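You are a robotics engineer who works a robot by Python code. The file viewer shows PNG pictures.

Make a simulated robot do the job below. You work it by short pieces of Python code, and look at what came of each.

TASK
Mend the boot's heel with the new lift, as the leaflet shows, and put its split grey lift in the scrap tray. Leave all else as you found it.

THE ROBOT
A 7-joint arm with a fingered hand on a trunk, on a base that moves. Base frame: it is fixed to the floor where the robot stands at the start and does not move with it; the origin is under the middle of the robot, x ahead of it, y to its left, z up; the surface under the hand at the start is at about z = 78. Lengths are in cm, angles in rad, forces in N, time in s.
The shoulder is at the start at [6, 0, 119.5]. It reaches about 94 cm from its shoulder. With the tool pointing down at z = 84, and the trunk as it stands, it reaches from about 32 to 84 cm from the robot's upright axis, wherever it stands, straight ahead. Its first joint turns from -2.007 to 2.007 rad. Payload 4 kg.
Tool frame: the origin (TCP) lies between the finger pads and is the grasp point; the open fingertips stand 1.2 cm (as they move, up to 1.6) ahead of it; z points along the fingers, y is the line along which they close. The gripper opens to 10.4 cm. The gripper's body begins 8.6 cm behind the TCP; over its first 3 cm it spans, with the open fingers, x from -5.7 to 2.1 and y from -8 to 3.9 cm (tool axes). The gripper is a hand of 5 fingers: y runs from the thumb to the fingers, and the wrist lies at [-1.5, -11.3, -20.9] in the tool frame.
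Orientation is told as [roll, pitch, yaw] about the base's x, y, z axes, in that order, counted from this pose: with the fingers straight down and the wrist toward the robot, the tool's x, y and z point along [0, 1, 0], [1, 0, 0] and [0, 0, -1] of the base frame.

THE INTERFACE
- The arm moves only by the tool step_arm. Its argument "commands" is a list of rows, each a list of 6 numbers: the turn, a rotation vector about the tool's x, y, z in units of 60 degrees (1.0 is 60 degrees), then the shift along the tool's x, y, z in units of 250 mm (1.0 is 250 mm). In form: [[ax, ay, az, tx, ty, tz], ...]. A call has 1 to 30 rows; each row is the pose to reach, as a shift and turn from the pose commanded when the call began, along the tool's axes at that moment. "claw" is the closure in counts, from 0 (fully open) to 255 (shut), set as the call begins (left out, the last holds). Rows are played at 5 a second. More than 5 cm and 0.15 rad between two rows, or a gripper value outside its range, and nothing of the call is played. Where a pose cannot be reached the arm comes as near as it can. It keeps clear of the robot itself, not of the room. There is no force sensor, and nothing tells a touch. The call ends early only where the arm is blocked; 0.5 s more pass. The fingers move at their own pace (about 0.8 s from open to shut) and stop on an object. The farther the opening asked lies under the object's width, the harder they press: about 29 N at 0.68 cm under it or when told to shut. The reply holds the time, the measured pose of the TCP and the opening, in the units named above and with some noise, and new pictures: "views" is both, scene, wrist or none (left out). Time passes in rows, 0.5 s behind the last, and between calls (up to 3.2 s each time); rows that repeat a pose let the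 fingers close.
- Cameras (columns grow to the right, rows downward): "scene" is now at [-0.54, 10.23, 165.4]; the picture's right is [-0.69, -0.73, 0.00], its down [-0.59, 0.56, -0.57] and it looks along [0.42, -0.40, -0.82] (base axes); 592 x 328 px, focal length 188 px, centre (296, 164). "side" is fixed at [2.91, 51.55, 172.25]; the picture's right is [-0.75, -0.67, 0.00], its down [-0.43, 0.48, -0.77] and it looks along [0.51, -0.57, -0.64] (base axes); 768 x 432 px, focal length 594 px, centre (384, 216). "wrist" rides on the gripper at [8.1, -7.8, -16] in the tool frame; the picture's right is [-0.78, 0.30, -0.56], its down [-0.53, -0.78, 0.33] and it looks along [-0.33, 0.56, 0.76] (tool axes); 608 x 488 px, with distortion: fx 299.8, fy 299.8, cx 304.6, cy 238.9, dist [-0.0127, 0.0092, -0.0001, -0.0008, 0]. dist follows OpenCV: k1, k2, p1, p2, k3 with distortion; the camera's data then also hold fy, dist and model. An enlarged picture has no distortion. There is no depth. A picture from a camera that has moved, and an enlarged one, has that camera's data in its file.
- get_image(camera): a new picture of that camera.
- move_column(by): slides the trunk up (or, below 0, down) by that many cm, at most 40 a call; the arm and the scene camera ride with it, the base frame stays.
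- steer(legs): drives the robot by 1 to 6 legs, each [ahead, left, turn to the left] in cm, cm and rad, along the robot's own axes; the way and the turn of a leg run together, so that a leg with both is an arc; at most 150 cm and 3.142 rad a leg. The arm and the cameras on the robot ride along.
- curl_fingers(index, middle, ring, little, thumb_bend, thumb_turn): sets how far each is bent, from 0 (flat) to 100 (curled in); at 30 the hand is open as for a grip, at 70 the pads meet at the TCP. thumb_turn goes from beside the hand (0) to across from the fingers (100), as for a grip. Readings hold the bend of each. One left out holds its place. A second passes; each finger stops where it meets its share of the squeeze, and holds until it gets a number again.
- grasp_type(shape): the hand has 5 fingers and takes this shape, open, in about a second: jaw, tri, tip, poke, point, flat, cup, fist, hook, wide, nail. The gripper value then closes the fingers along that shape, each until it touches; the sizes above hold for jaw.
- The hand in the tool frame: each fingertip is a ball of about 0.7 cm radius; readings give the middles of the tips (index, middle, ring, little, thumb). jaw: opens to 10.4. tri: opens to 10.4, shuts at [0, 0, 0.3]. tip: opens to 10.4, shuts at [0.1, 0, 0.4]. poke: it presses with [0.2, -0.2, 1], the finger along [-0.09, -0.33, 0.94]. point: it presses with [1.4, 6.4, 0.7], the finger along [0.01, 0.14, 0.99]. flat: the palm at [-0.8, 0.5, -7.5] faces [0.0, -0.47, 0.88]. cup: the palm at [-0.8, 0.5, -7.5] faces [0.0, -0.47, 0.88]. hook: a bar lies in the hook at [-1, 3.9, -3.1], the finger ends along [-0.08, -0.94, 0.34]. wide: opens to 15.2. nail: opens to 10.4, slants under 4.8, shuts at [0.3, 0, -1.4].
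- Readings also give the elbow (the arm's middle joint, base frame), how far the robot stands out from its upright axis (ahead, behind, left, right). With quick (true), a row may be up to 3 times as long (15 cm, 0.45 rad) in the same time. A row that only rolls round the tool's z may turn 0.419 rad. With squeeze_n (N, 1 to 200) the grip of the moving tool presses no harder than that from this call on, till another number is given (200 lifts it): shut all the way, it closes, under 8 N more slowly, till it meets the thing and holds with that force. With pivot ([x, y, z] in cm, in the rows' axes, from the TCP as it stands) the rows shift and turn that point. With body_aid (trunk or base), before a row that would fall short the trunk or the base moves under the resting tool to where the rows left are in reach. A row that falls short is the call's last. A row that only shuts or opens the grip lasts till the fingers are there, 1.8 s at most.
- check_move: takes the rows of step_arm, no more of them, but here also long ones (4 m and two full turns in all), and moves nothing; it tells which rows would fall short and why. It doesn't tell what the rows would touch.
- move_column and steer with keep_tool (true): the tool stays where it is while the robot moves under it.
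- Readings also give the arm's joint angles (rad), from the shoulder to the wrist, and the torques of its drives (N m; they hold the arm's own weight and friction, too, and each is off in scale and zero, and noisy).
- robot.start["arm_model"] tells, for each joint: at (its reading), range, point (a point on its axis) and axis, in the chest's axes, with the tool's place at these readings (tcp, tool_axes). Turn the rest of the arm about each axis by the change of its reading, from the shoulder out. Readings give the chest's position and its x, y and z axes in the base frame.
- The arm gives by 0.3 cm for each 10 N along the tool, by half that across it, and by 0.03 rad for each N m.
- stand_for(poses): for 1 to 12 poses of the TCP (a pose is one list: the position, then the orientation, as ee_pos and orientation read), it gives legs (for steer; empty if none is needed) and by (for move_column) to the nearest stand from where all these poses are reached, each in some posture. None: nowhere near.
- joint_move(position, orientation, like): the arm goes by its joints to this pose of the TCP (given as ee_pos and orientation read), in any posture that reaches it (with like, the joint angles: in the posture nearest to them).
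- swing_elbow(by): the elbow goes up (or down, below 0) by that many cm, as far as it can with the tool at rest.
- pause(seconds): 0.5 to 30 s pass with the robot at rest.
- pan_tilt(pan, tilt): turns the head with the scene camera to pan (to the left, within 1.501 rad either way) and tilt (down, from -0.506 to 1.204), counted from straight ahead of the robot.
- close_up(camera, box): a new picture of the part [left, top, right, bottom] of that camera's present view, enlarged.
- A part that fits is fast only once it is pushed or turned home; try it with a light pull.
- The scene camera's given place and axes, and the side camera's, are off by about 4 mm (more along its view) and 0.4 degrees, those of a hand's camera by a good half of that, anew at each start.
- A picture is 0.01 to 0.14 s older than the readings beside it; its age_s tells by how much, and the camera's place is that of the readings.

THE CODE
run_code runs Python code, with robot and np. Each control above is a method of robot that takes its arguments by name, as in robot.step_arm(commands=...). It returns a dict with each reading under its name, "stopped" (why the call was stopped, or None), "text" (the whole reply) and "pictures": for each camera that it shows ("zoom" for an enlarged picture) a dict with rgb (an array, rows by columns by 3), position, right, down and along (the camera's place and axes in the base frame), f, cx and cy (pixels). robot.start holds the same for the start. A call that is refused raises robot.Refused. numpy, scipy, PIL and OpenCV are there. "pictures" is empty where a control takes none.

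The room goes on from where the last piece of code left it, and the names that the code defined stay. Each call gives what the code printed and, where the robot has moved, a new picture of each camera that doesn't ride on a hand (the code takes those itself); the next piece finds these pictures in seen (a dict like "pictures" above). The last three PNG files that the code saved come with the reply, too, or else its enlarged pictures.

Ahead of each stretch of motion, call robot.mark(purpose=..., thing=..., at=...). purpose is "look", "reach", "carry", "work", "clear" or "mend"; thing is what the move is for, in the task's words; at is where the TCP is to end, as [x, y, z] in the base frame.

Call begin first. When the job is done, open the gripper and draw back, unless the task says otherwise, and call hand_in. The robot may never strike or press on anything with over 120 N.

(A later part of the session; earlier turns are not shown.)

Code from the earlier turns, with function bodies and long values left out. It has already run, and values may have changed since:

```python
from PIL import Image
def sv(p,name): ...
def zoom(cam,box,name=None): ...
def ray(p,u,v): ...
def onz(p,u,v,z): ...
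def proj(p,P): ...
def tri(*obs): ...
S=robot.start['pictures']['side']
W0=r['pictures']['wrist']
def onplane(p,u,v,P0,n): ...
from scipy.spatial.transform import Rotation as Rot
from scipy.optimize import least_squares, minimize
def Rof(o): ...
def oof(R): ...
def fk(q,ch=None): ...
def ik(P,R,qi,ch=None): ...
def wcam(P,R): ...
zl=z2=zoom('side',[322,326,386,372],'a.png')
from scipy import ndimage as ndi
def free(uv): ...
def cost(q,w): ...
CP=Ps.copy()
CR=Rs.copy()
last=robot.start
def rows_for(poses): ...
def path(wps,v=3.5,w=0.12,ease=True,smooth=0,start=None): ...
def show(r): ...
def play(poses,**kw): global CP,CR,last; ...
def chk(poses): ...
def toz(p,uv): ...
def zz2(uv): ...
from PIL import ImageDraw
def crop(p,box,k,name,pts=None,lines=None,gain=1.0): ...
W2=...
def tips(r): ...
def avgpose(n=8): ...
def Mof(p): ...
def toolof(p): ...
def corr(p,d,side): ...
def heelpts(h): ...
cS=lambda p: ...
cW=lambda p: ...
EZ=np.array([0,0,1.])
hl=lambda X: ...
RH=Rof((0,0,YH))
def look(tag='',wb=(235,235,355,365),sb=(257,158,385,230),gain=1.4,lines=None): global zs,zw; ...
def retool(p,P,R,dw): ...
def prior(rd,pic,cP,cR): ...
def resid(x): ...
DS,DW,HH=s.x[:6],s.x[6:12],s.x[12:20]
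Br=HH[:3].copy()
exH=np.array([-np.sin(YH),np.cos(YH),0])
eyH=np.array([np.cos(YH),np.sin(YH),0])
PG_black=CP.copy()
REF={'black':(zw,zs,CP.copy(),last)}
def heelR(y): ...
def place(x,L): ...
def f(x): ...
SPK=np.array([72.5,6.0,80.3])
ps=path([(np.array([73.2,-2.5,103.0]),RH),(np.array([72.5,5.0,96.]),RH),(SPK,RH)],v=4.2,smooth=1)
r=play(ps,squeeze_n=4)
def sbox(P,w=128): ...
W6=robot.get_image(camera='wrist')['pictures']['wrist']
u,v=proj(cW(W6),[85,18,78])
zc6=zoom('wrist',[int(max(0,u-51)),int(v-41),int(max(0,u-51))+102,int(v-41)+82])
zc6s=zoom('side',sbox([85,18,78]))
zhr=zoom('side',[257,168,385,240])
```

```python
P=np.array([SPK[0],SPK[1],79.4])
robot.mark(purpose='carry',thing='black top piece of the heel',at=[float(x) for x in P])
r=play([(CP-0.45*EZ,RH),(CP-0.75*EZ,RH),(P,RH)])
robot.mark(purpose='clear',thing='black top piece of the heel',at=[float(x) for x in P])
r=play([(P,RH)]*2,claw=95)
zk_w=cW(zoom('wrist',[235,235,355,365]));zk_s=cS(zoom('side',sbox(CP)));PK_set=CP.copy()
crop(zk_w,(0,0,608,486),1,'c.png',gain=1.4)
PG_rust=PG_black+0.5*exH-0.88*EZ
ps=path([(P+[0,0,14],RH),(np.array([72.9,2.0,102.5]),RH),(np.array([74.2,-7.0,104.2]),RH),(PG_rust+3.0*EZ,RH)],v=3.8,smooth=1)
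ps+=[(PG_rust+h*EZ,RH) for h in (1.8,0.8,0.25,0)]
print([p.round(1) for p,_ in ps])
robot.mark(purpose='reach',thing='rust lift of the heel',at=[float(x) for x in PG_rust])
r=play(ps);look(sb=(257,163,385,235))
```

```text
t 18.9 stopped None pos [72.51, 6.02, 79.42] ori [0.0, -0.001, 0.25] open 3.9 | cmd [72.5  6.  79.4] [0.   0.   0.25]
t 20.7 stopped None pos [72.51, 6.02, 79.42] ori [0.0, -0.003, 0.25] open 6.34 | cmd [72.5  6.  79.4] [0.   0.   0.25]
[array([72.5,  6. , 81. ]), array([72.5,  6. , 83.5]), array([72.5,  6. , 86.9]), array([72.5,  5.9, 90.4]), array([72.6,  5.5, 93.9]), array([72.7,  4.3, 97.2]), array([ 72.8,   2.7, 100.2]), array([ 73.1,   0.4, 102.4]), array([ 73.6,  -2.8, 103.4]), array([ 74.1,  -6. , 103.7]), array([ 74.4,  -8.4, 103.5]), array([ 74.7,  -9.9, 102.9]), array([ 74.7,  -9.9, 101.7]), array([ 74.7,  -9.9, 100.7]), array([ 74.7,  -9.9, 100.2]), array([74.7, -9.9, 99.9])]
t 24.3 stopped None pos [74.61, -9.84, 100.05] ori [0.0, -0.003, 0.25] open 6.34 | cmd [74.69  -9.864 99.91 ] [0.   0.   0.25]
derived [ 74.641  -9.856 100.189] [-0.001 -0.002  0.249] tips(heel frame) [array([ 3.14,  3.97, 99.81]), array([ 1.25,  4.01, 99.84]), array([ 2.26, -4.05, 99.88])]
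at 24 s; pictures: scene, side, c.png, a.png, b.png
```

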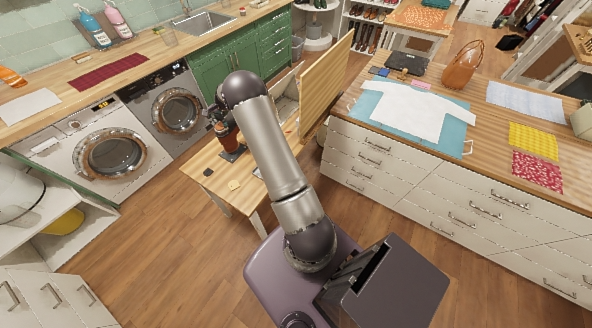

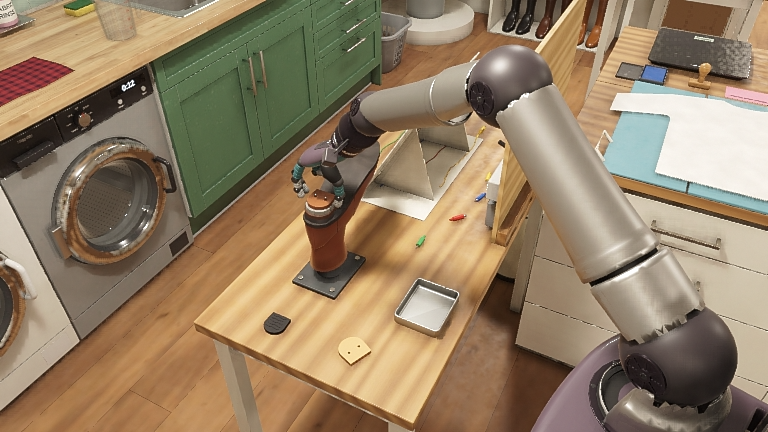

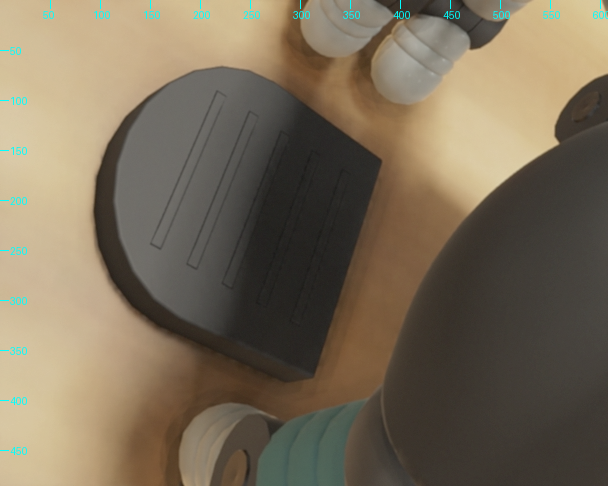

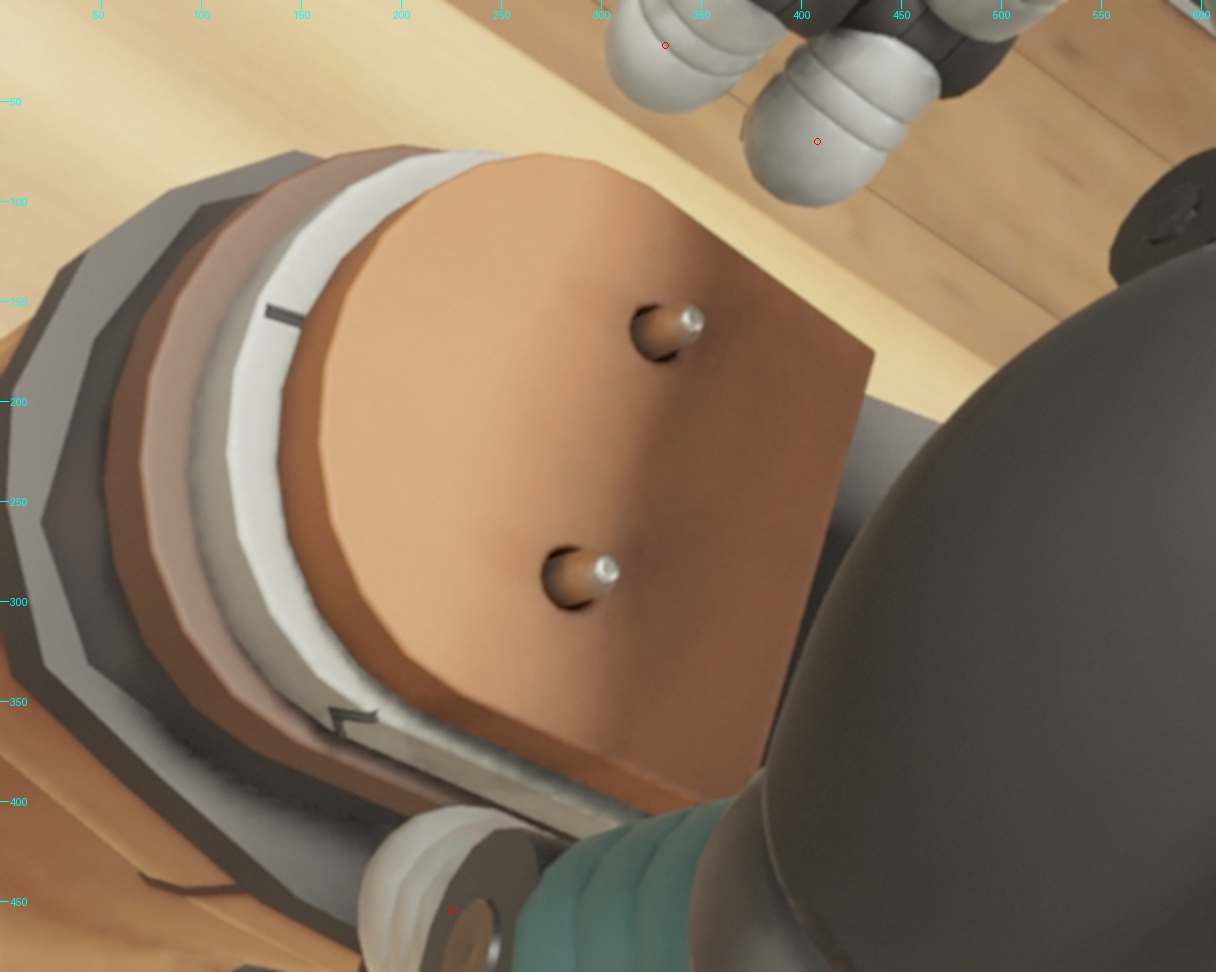

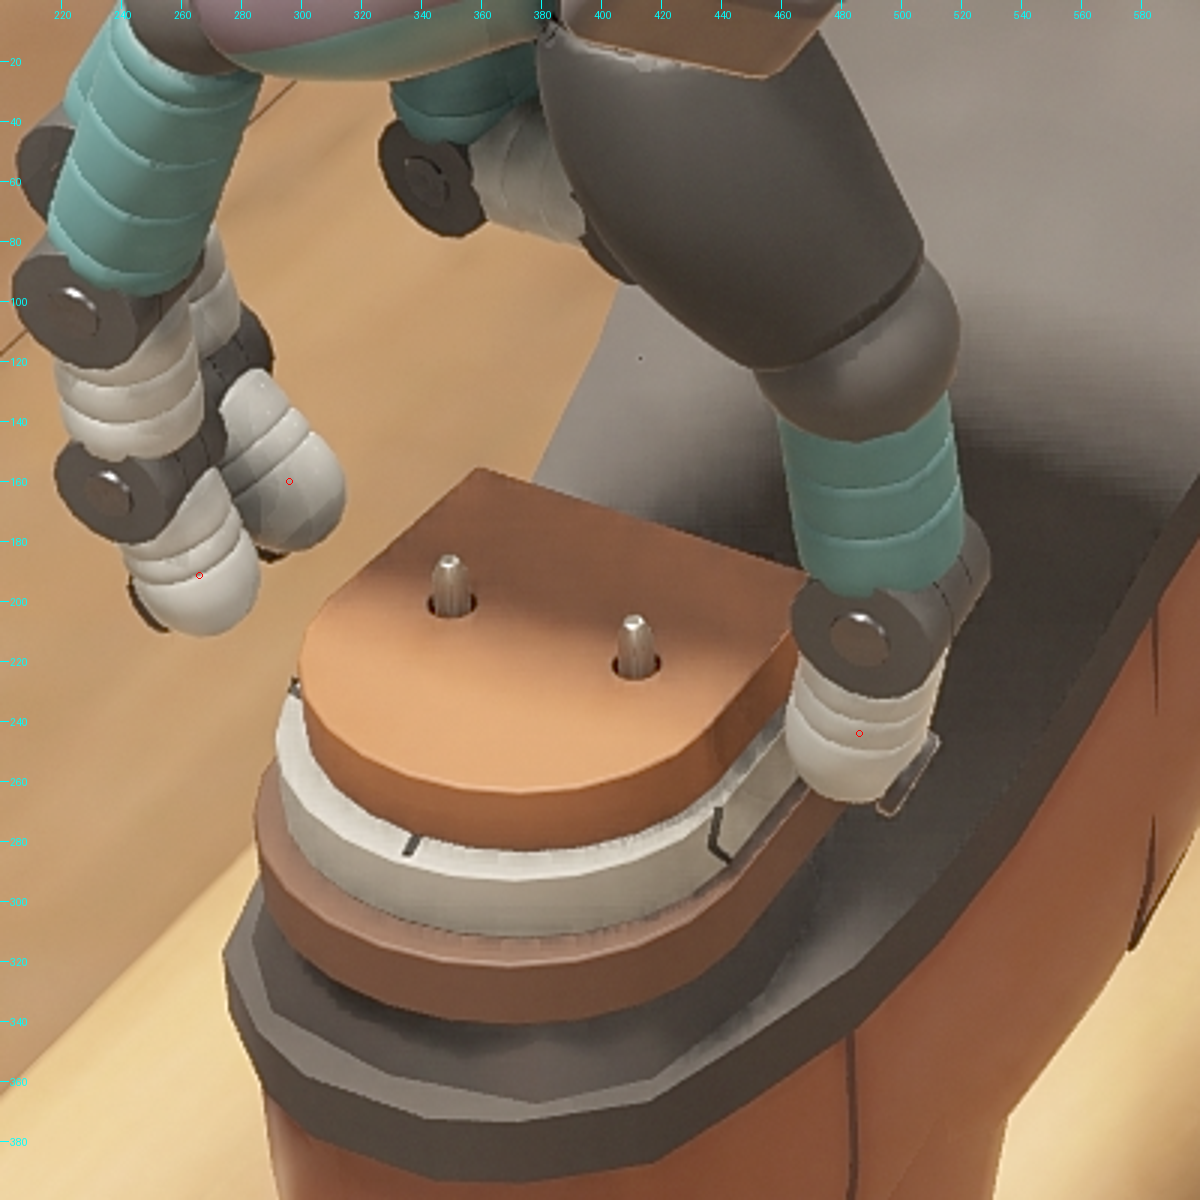

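```python
zw7,zs7=zw,zs
AH=np.array([exH,-eyH,EZ]).T   # right-handed piece frame: x to the round back, y, z up
GEO={'black':[4.56,4.66],'rust':[4.96,5.06],'grey':[5.36,5.46],'brown':[5.76,5.86]}
GP=dict(kb=0.935,ks=0.56,th=0.9,hx=2.27,hy=1.19,hr=0.26,pinz=-0.22)
ZT={'black':0,'rust':-0.9,'grey':-1.8,'brown':-2.7}
def outline(n):
    w,L=GEO[n];t=np.linspace(0,np.pi,13)
    return np.vstack([[0,GP['kb']*w/2],np.c_[GP['ks']*L+(1-GP['ks'])*L*np.sin(t),w/2*np.cos(t)],[0,-GP['kb']*w/2]])
def samples(n,holes=True,bottom=False):
    O=outline(n);Pn=[];Tn=[]
    for i in range(len(O)):
        a,b=O[i],O[(i+1)%len(O)];k={0:9,13:9,14:14}.get(i,2)
        for z in ([0,-GP['th']] if bottom else [0]):
            for f in (np.arange(k)+.5)/k: Pn.append(np.r_[a+(b-a)*f,z]);Tn.append(np.r_[(b-a)/np.linalg.norm(b-a),0])
    if holes and n!='black':
        for s_ in (1,-1):
            for t in np.arange(12)*np.pi/6:
                Pn.append([GP['hx']+GP['hr']*np.cos(t),s_*GP['hy']+GP['hr']*np.sin(t),0]);Tn.append([-np.sin(t),np.cos(t),0])
    if n=='black':
        for i in range(5):
            for y in (-1.1,-.4,.4,1.1): Pn.append([HH[6]+i*HH[7]+0.105,y,0.015]);Tn.append([0,1,0])
    return np.array(Pn),np.array(Tn,float)
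def projN(p,X):
    q=(X-p['position'])@Mof(p);return np.c_[p['cx']+p['f']*q[:,0]/q[:,2],p['cy']+p['f']*q[:,1]/q[:,2]]
def hidden(cam,X,prisms,caps):
    o=cam['position'];h=np.zeros(len(X),bool)
    for n,(t,A) in prisms:
        O=outline(n);E=np.roll(O,-1,0)-O;N=np.c_[-E[:,1],E[:,0]];N/=np.linalg.norm(N,axis=1)[:,None]
        N=np.vstack([np.c_[N,np.zeros(len(N))],[0,0,1],[0,0,-1]]);c=np.r_[(N[:-2,:2]*O).sum(1),0,GP['th']]-0.02
        x=(X-t)@A;d=(o-t)@A-x;den=d@N.T;num=c-x@N.T
        with np.errstate(all='ignore'): tt=num/den
        t0=np.where(den<0,tt,0).max(1);t1=np.where(den>0,tt,1).min(1);h|=np.maximum(t0,0)<t1
    d=o-X;d/=np.linalg.norm(d,axis=1)[:,None]
    for a,b,rad in caps:
        for f in np.linspace(0,1,14):
            c=a+(b-a)*f-X;s_=np.maximum((c*d).sum(1),0);h|=np.linalg.norm(c-s_[:,None]*d,axis=1)<rad
    return h
def handcaps(P,R,ft):
    w=lambda v:P+R@np.array(v,float);ft=np.array(ft);C=[]
    for i in (0,1): C+=[(w(ft[i]),w(ft[i]+[0,1.2,-2.2]),0.9),(w(ft[i]+[0,1.2,-2.2]),w([ft[i][0],4.2,-7]),1.1)]
    C+=[(w(ft[4]),w(ft[4]+[0,-.2,-2]),1.0),(w(ft[4]+[0,-.2,-2]),w([0,ft[4][1]-.5,-5]),1.15),(w([0,ft[4][1]-.4,-5.5]),w([0,-3.,-9]),1.9)]
    return C
def pincaps():
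    return [(Br+AH@[GP['hx'],s_*GP['hy'],-2.7],Br+AH@[GP['hx'],s_*GP['hy'],GP['pinz']],0.24) for s_ in (1,-1)]
def smooth_img(p):
    if '_g' not in p: p['_g']=ndi.gaussian_filter(np.sqrt(np.asarray(p['rgb'],float)/255),(0.8,0.8,0))
    return p['_g']
def search(cam,X,T,win):
    im=smooth_img(cam);uv=projN(cam,X);t=projN(cam,X+0.01*T)-uv;t/=np.linalg.norm(t,axis=1)[:,None];n=np.c_[-t[:,1],t[:,0]]
    s_=np.arange(-win-1,win+1.01,0.5);prof=0
    for k in (-2,0,2):
        G=uv[:,None]+n[:,None]*s_[None,:,None]+k*t[:,None]
        prof=prof+np.stack([ndi.map_coordinates(im[...,c],[G[...,1],G[...,0]],order=1,mode='nearest') for c in range(3)],-1)/3
    g=np.linalg.norm(prof[:,2:]-prof[:,:-2],axis=-1);ss=s_[1:-1]
    i=np.argmax(g[:,1:-1]*np.exp(-0.5*(ss[1:-1]/win)**2),1)+1;j=np.arange(len(X));a,b,c=g[j,i-1],g[j,i],g[j,i+1]
    ok=(b>=a)&(b>=c)&(b>0.008)&(uv[:,0]>4)&(uv[:,1]>4)&(uv[:,0]<im.shape[1]-4)&(uv[:,1]<im.shape[0]-4)
    off=ss[i]+0.25*(a-c)/np.minimum(a-2*b+c,-1e-9)*ok
    return uv+n*off[:,None],n,ok
def edgefit(build,x0,priors,wins=(12,8,5,3,2.5),sig=0.7):
    """build(x)-> list of (cam,[(name,(t,A),holes,bottom)],caps)"""
    x=np.array(x0,float)
    for win in wins:
        M=[]
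        for cam,pcs,caps in build(x):
            m_=[]
            for n,(t,A),ho,bo in pcs:
                L,T=samples(n,ho,bo);X=t+L@A.T
                q,nn,ok=search(cam,X,T@A.T,win*(0.6 if cam['f']>2500 else 1)+0.5);ok&=~hidden(cam,X,[(k[0],k[1]) for k in pcs],caps);m_.append((q,nn,ok))
            M.append(m_)
        def f(x):
            e=[]
            for (cam,pcs,caps),m_ in zip(build(x),M):
                for (n,(t,A),ho,bo),(q,nn,ok) in zip(pcs,m_):
                    L,_=samples(n,ho,bo);d=((projN(cam,t+L[ok]@A.T)-q[ok])*nn[ok]).sum(1);c=max(0.8,win/4)
                    e.append(np.sign(d)*c*np.sqrt(np.log1p((d/c)**2))/sig)
            return np.concatenate(e+[priors(x)])
        s=least_squares(f,x,x_scale=0.05,diff_step=None,max_nfev=25);x=s.x
    edgefit.M=M;edgefit.n=len(s.fun);edgefit.rms=np.sqrt(np.mean(s.fun**2))*sig;edgefit.sd=np.sqrt(np.diag(np.linalg.pinv(s.jac.T@s.jac)))
    return x
def overlay(view,M,name,box=None,k=2,gain=1.4):
    cam,pcs,caps=view;a=255*(np.asarray(cam['rgb'])/255.)**(1/gain);box=box or (0,0,a.shape[1],a.shape[0])
    im=Image.fromarray(a.astype('uint8')).crop(box);im=im.resize((im.width*k,im.height*k),Image.BICUBIC);d=ImageDraw.Draw(im)
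    for (n,(t,A),ho,bo),(q,nn,ok) in zip(pcs,M):
        L,_=samples(n,ho,bo)
        for (u,v),o in zip((projN(cam,t+L@A.T)-box[:2]+.5)*k,ok):
            if o: d.ellipse([u-1.5,v-1.5,u+1.5,v+1.5],fill='blue' if n!='black' else 'lime')
    im.save(name)
def stack(names): return [(n,(Br+ZT[n]*EZ,AH),i==0,False) for i,n in enumerate(names)]
# shape fit: side picture of the bare rust lift + hand picture now
raw7=zoom('wrist',[235,235,355,365]);P7,R7=prior(last,raw7,CP,CR);ft7=last['fingertips']
cz=cS(zhr);smooth_img(cz);smooth_img(raw7)
def build(x):
    for i,n in enumerate(['rust','grey','brown']): GEO[n]=[x[6+2*i],x[7+2*i]]
    GP.update(kb=x[12],ks=x[13],hx=x[14],hy=x[15],hr=x[16]);ZT.update(rust=x[17],grey=x[18],brown=x[19])
    P,R=P7+x[:3],Rot.from_rotvec(x[3:6]).as_matrix()@R7
    st_=[(n,(t+AH@[x[20],x[21],0],A),h,b) for n,(t,A),h,b in stack(['rust','grey','brown'])]
    return [(retool(raw7,P,R,DW),st_,handcaps(P,R,ft7)+pincaps()),(cz,st_,pincaps())]
x0=np.r_[np.zeros(6),4.96,5.06,5.36,5.46,5.76,5.86,.935,.56,2.27,1.19,.26,-.9,-1.8,-2.7,0,0]
sg=np.r_[[.1]*3,[.0015]*3,[.1]*6,.02,.02,.1,.05,.03,.02,.04,.06,.01,.01]
x=edgefit(build,x0,lambda x:(x-x0)/sg);print(x,edgefit.sd,edgefit.rms,edgefit.n);V=build(x)
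print('tool',P7+x[:3],'cmd',CP)
overlay(V[0],edgefit.M[0],'a.png');overlay(V[1],edgefit.M[1],'b.png',(270,90,510,330),4)
```

```text
[ 0.092 -0.015 -0.096 -0.     0.    -0.001  4.965  5.091  5.378  5.498
  5.79   5.903  0.93   0.562  2.299  1.199  0.264 -0.945 -1.869 -2.769
  0.003  0.022] [0.014 0.009 0.023 0.001 0.001 0.001 0.01  0.008 0.012 0.009 0.013 0.009
 0.003 0.003 0.007 0.005 0.004 0.008 0.011 0.011 0.008 0.006] 0.2903365884361274 250
tool [74.73  -9.866 99.981] cmd [74.69  -9.864 99.91 ]
at 24 s; pictures: a.png, b.png
```

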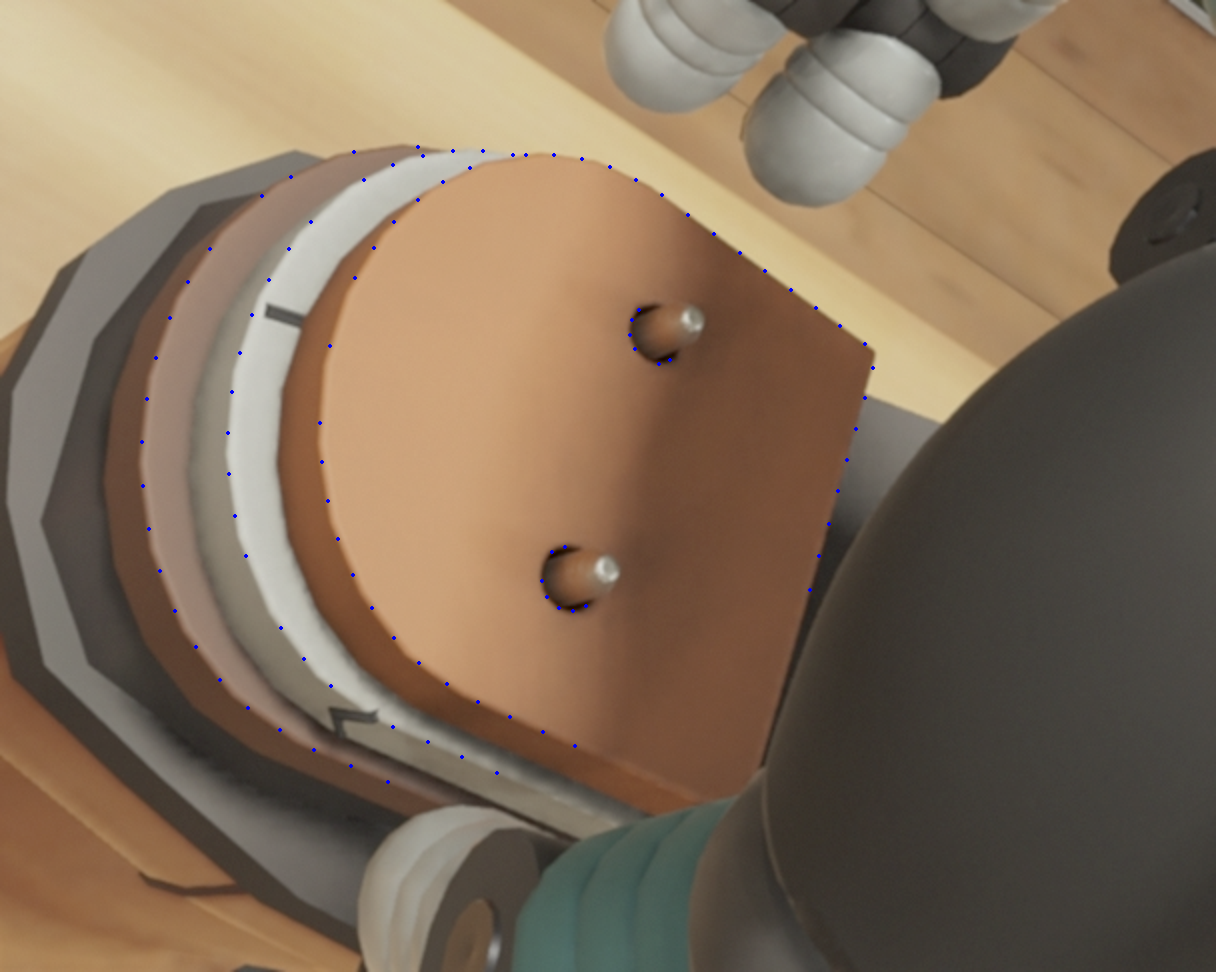

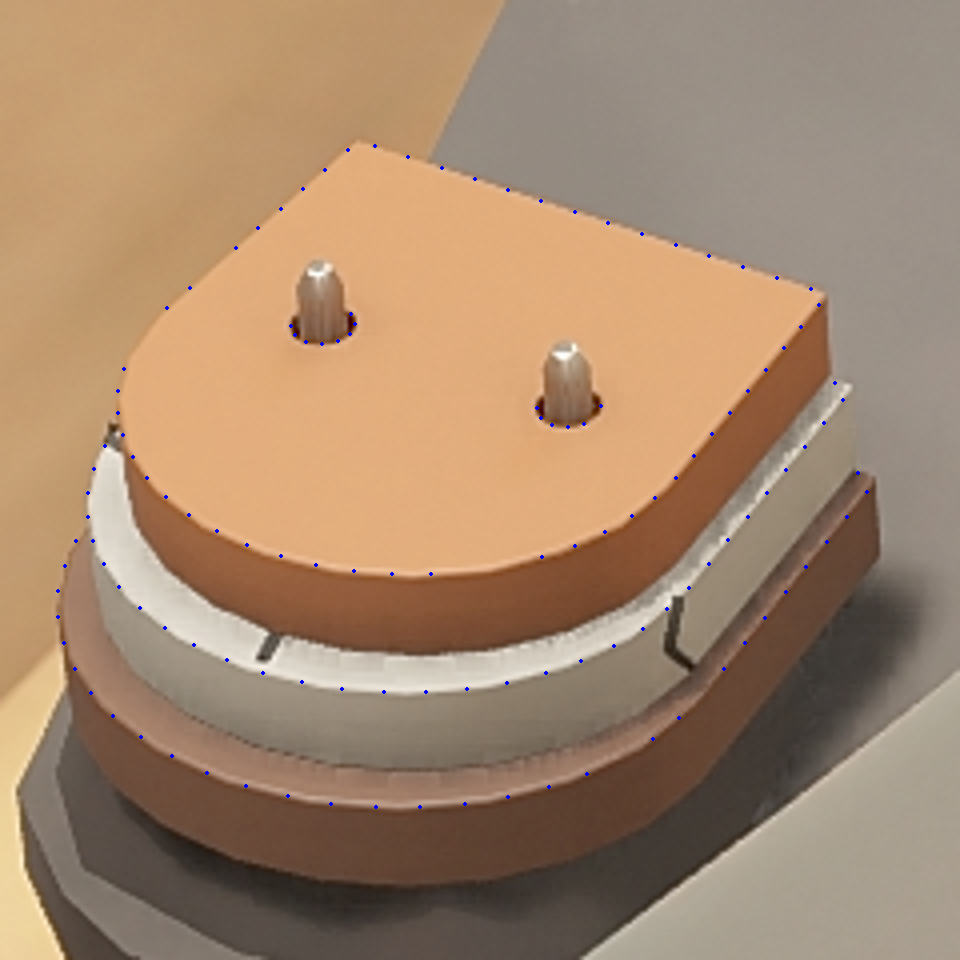

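```python
Br=Br+AH@[x[20],x[21],0];GEO['black']=[4.56,4.69];GEO['new']=list(GEO['grey']);ZT['new']=ZT['grey'];ZT['black']=-0.02
cw7=V[0][0]
for a,b in [((691,319),(449,560)),((605,568),(633,621))]:
    X,e=tri((cw7,a[0]/2-.5,a[1]/2-.5),(zs7,200+b[0]/3-.5,b[1]/3-.5));print((X-Br)@AH,e)
def measure(held,below,guess,sb=None,wb=(225,235,355,365),tag='',show_=True,free_tool=True):
    """fit tool pose (against the stack on the heel) and the held piece; guess=(t,A) of the piece in the tool frame"""
    raw=zoom('wrist',list(wb));sd=cS(zoom('side',sb or sbox(CP+[0,0,-1])));smooth_img(raw);smooth_img(sd)
    Pp,Rp=prior(last,raw,CP,CR);ft=last['fingertips'];st_=stack(below) if below else []
    def state(x):
        P,R=Pp+x[:3],Rot.from_rotvec(x[3:6]).as_matrix()@Rp
        t,A=guess;c=np.array([2.3,0,0]);A2=Rot.from_rotvec(x[9:12]).as_matrix()@A;t2=t+A@c-A2@c+x[6:9]
        return P,R,t2,A2
    def build(x):
        P,R,t,A=state(x);pcs=([(held,(P+R@t,R@A),True,False)] if held else [])+st_
        caps=handcaps(P,R,ft)+(pincaps() if below else [])
        return [(retool(raw,P,R,DW),pcs,caps),(sd,pcs,caps)]
    sg=np.r_[[.1]*3,[.0015]*3,[.4]*3,[.06]*3]
    # coarse start for the held piece
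    x0=np.zeros(12)
    if held:
        best=(-1,0)
        L,T=samples(held,True,False)
        for dx in np.arange(-.9,1.01,.1):
            for dy in np.arange(-.3,.31,.1):
                for dz in (-.2,0,.2):
                    xx=np.zeros(12);xx[6:9]=dx,dy,dz;sc=0
                    P,R,t,A=state(xx)
                    for cam,src in ((retool(raw,P,R,DW),raw),(sd,sd)):
                        if '_e' not in src:
                            g=np.sqrt(sum(ndi.gaussian_gradient_magnitude(src['_g'][...,c],1.0)**2 for c in range(3)));src['_e']=ndi.gaussian_filter(np.minimum(g,0.02),1.5)
                        uv=projN(cam,P+R@t+L@(R@A).T);sc+=ndi.map_coordinates(src['_e'],[uv[:,1],uv[:,0]],order=1).sum()
                    if sc>best[0]: best=(sc,xx)
        x0=best[1]
    x=edgefit(build,x0,lambda x:x/sg,wins=(9,7,5,3,2.5));V=build(x);P,R,t,A=state(x)
    out=dict(P=P,R=R,t=t,A=A,raw=raw,sd=sd,cmd=(CP.copy(),CR.copy()))
    print('rms %.2f n %d'%(edgefit.rms,edgefit.n),'tool',P,oof(R),'tool-cmd',P-CP)
    if held:
        Aw=R@A;c=P+R@t+Aw@[GP['hx'],0,0];out.update(c=c,Aw=Aw)
        print(' in tool: holes centre',t+A@[GP['hx'],0,0],'| vs pins: top',(c-Br)@AH-[GP['hx'],0,0],'bottom',(c-GP['th']*Aw[:,2]-Br)@AH-[GP['hx'],0,0],'tilt/yaw',Rot.from_matrix(AH.T@Aw).as_rotvec(),'sd',edgefit.sd[6:])
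    if show_: overlay(V[0],edgefit.M[0],'a.png');overlay(V[1],edgefit.M[1],'b.png',(220,20,560,400),3)
    return out
def intool(t,A,P,R): return R.T@(t-P),R.T@A
P=CP-0.1*EZ
robot.mark(purpose='reach',thing='rust lift of the heel',at=[float(x) for x in P])
r=play([(P,RH)]*3,claw=255,squeeze_n=8);print(r['fingertips'])
PG_rust=CP.copy()
m=measure('rust',['grey','brown'],intool(Br+ZT['rust']*EZ,AH,CP+[0.04,0,0.05],CR));REF['rust']=m
```

```text
[ 2.338 -1.16  -0.295] [0.0028315818922129486, 0.0028315818921943806]
[ 2.357  1.237 -0.273] [0.003338355573163418, 0.003338355573170283]
t 25.4 stopped None pos [74.7, -9.94, 99.88] ori [0.0, -0.003, 0.25] open 4.58 | cmd [74.69  -9.864 99.81 ] [0.   0.   0.25]
[[0.91, 2.99, 0.4], [-0.94, 2.93, 0.4], [-2.49, -0.66, -5.57], [-3.59, -0.83, -6.33], [0.02, -3.16, 0.3]]
rms 0.35 n 174 tool [74.728 -9.898 99.856] [-0.001 -0.003  0.25 ] tool-cmd [ 0.038 -0.035  0.046]
 in tool: holes centre [ 0.102 -0.172  0.084] | vs pins: top [-0.021  0.004 -1.003] bottom [-0.02  -0.    -1.903] tilt/yaw [-0.004 -0.001  0.   ] sd [0.01  0.012 0.023 0.003 0.003 0.003]
at 25 s; pictures: scene, side, a.png, b.png
```

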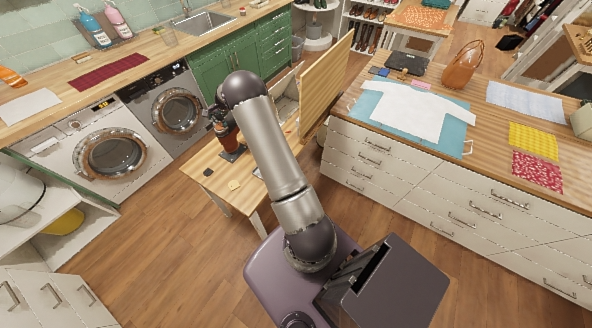

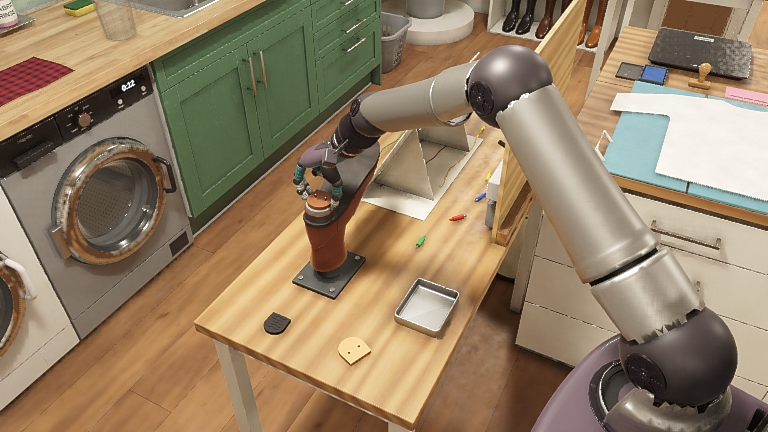

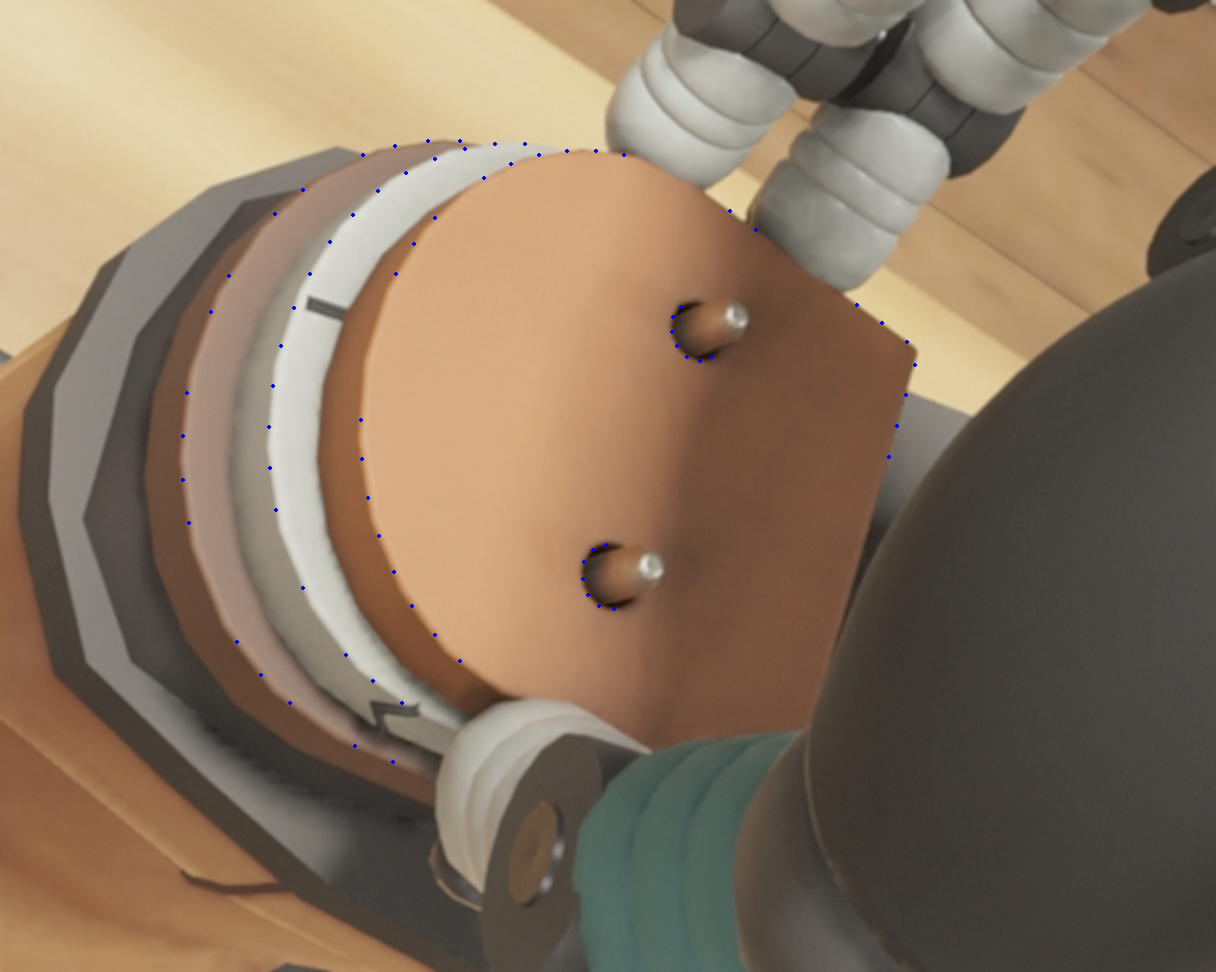

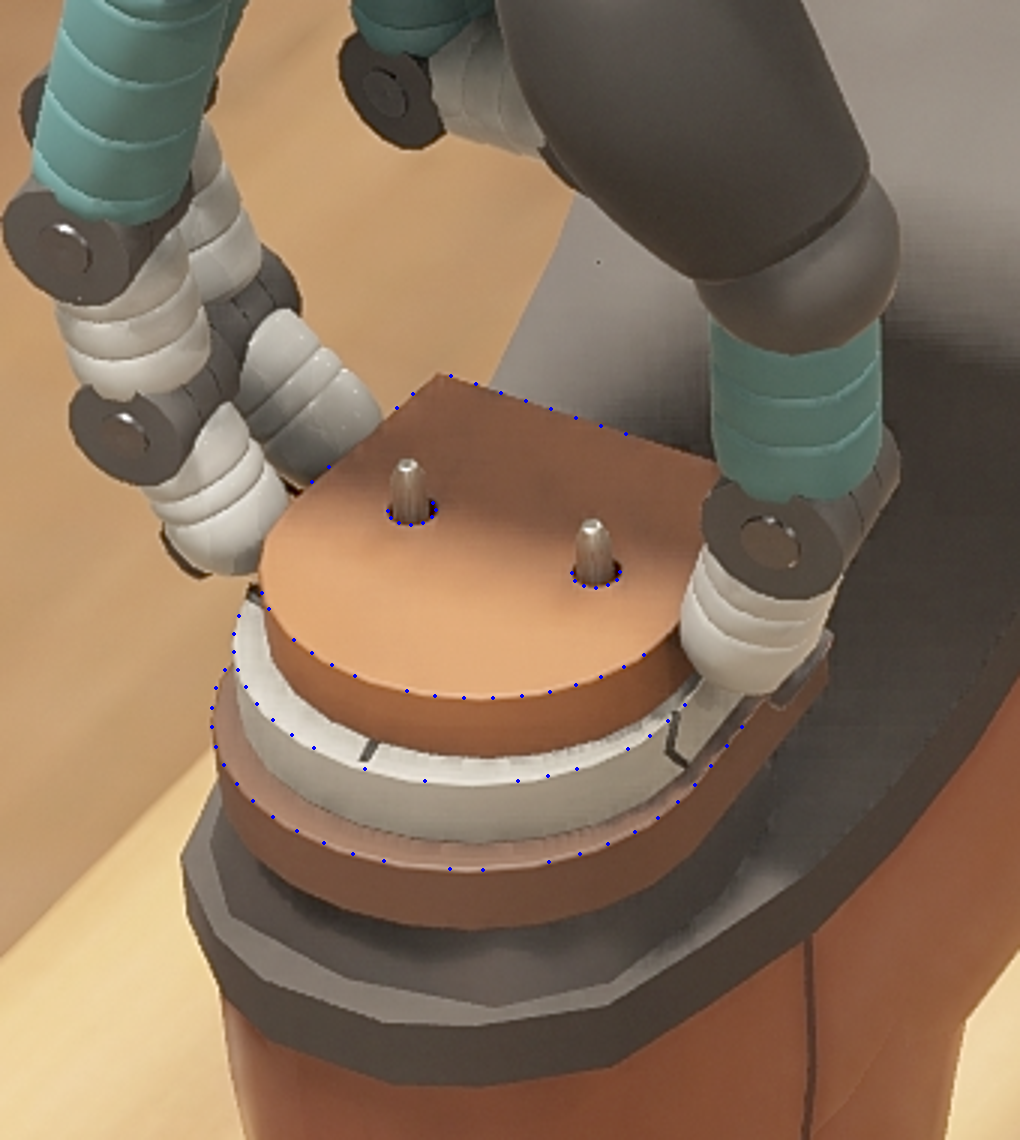

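```python
GP['pinz']=-0.28
P=CP+2.6*EZ
robot.mark(purpose='work',thing='rust lift of the heel',at=[float(x) for x in P])
r=play([(CP+h*EZ,RH) for h in (0.15,0.4,0.75,1.2,1.7,2.2,2.6)]);print(r['fingertips'],r['joint torques'])
m=measure('rust',['grey','brown'],(m['t'],m['A']))
```

```text
t 27.5 stopped None pos [74.79, -9.97, 102.43] ori [0.0, -0.001, 0.25] open 4.33 | cmd [ 74.69   -9.864 102.41 ] [0.   0.   0.25]
[[0.88, 2.93, 0.42], [-0.88, 2.8, 0.46], [-2.59, -0.49, -6.5], [-3.66, -0.57, -7.02], [0.09, -3.12, 0.29]] [0.78, -15.06, 0.82, -7.91, 0.29, -0.54, -0.07]
rms 0.40 n 217 tool [ 74.846  -9.923 102.414] [-0.002 -0.     0.25 ] tool-cmd [ 0.156 -0.06   0.004]
 in tool: holes centre [ 0.122 -0.133  0.109] | vs pins: top [-0.055 -0.143  1.53 ] bottom [-0.068 -0.144  0.631] tilt/yaw [-0.002  0.015 -0.015] sd [0.01  0.012 0.023 0.003 0.003 0.003]
at 27 s; pictures: scene, side, a.png, b.png
```

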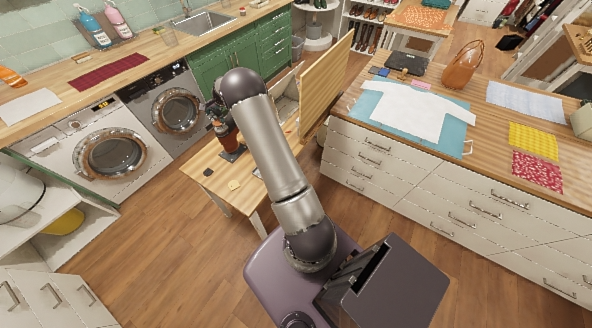

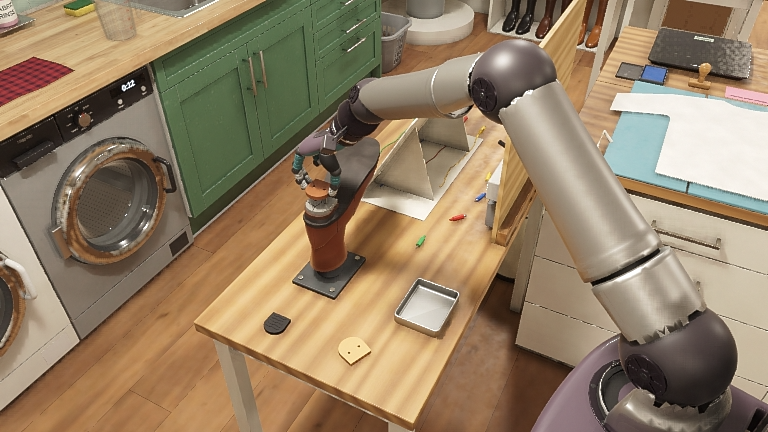

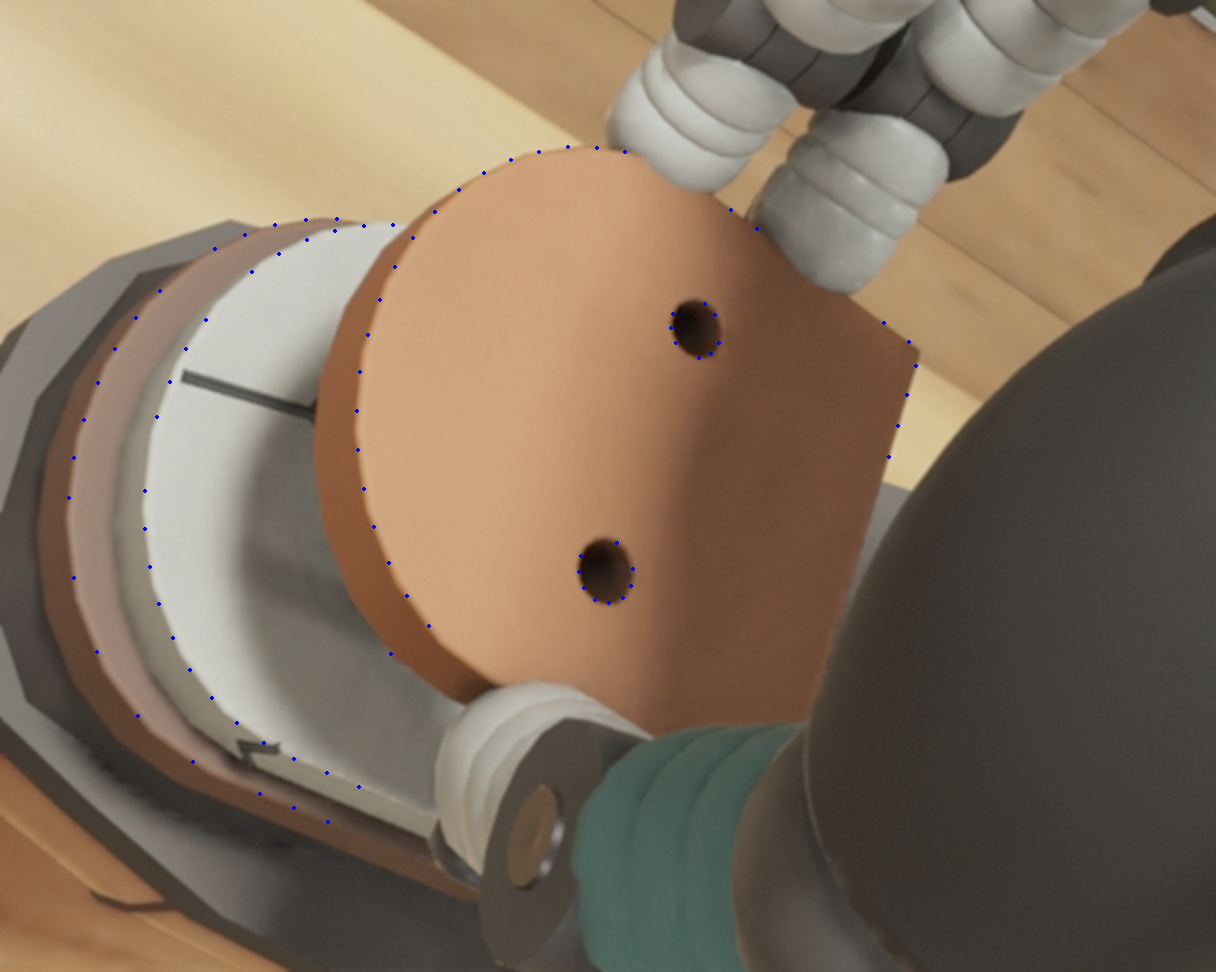

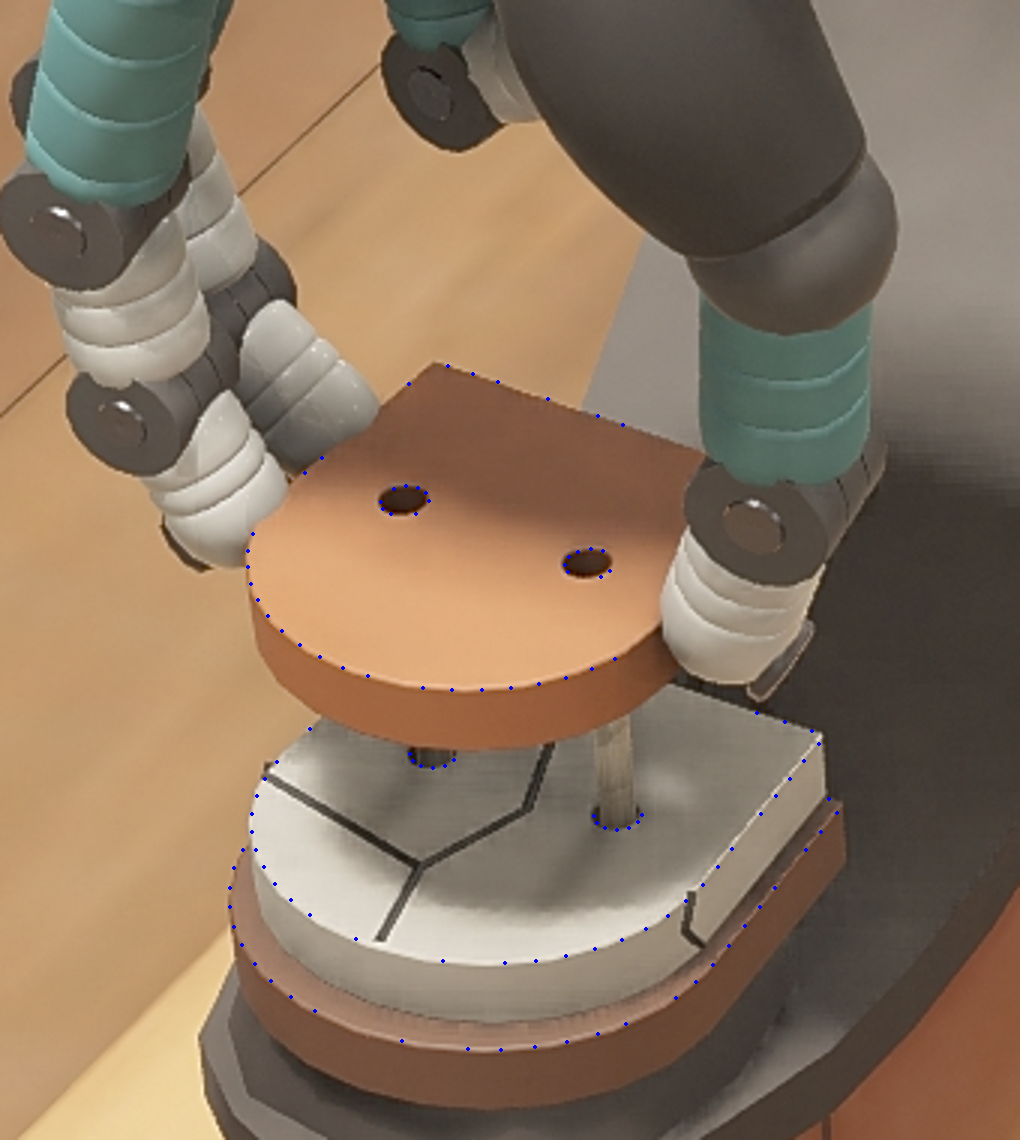

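```python
m_rust=m
SPR=np.array([63.6,4.6,79.4])
ps=path([(np.array([72.0,-3.5,102.8]),RH),(np.array([65.0,3.8,95.]),RH),(SPR+2.5*EZ,RH)],v=3.8,smooth=1)
ps+=[(SPR+h*EZ,RH) for h in (1.4,0.6,0.2,0)]
robot.mark(purpose='carry',thing='rust lift of the heel',at=[float(x) for x in SPR])
r=play(ps)
if not r['stopped']:
    robot.mark(purpose='clear',thing='rust lift of the heel',at=[float(x) for x in SPR])
    r=play([(SPR,RH)]*2,claw=85)
    mr=measure('rust',None,(m['t'],m['A']),show_=False);PR_set=CP.copy();crop(mr['raw'],(0,0,608,486),1,'c.png')
    PG_grey=PG_rust+0.15*exH-0.90*EZ-0.1*eyH
    ps=path([(SPR+[0.5,0,12],RH),(np.array([69,0.5,101.5]),RH),(np.array([73.8,-7.0,103.8]),RH),(PG_grey+3.6*EZ,RH)],v=3.8,smooth=1)
    ps+=[(PG_grey+h*EZ,RH) for h in (2.3,1.1,0.35,0)]
    robot.mark(purpose='reach',thing='split grey lift',at=[float(x) for x in PG_grey])
    r=play(ps);m=measure(None,['grey','brown'],(np.zeros(3),np.eye(3)))
    print([((m['P']+m['R']@np.array(f)-Br)@AH).round(2) for f in np.array(r['fingertips'])[[0,1,4]]])
```

```text
t 30.9 stopped None pos [63.56, 4.54, 79.37] ori [0.0, 0.002, 0.253] open 4.33 | cmd [63.6  4.6 79.4] [0.   0.   0.25]
t 32.6 stopped None pos [63.57, 4.53, 79.37] ori [0.0, 0.002, 0.251] open 7.11 | cmd [63.6  4.6 79.4] [0.   0.   0.25]
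rms 0.29 n 127 tool [63.57   4.507 79.407] [-0.001  0.002  0.25 ] tool-cmd [-0.03  -0.093  0.007]
 in tool: holes centre [ 0.074 -0.139  0.445] | vs pins: top [ 16.68    7.194 -21.813] bottom [ 16.688   7.192 -22.712] tilt/yaw [-0.003 -0.01   0.005] sd [0.011 0.012 0.025 0.003 0.003 0.002]
t 36.2 stopped None pos [74.46, -9.64, 99.07] ori [0.0, 0.002, 0.251] open 7.12 | cmd [74.556 -9.743 98.91 ] [0.   0.   0.25]
rms 0.41 n 155 tool [74.568 -9.776 98.937] [0.    0.002 0.249] tool-cmd [ 0.012 -0.033  0.027]
[array([ 3.11, -4.22, -2.24]), array([ 1.44, -4.25, -2.26]), array([ 2.28,  4.26, -2.15])]
at 36 s; pictures: scene, side, c.png, a.png, b.png
```

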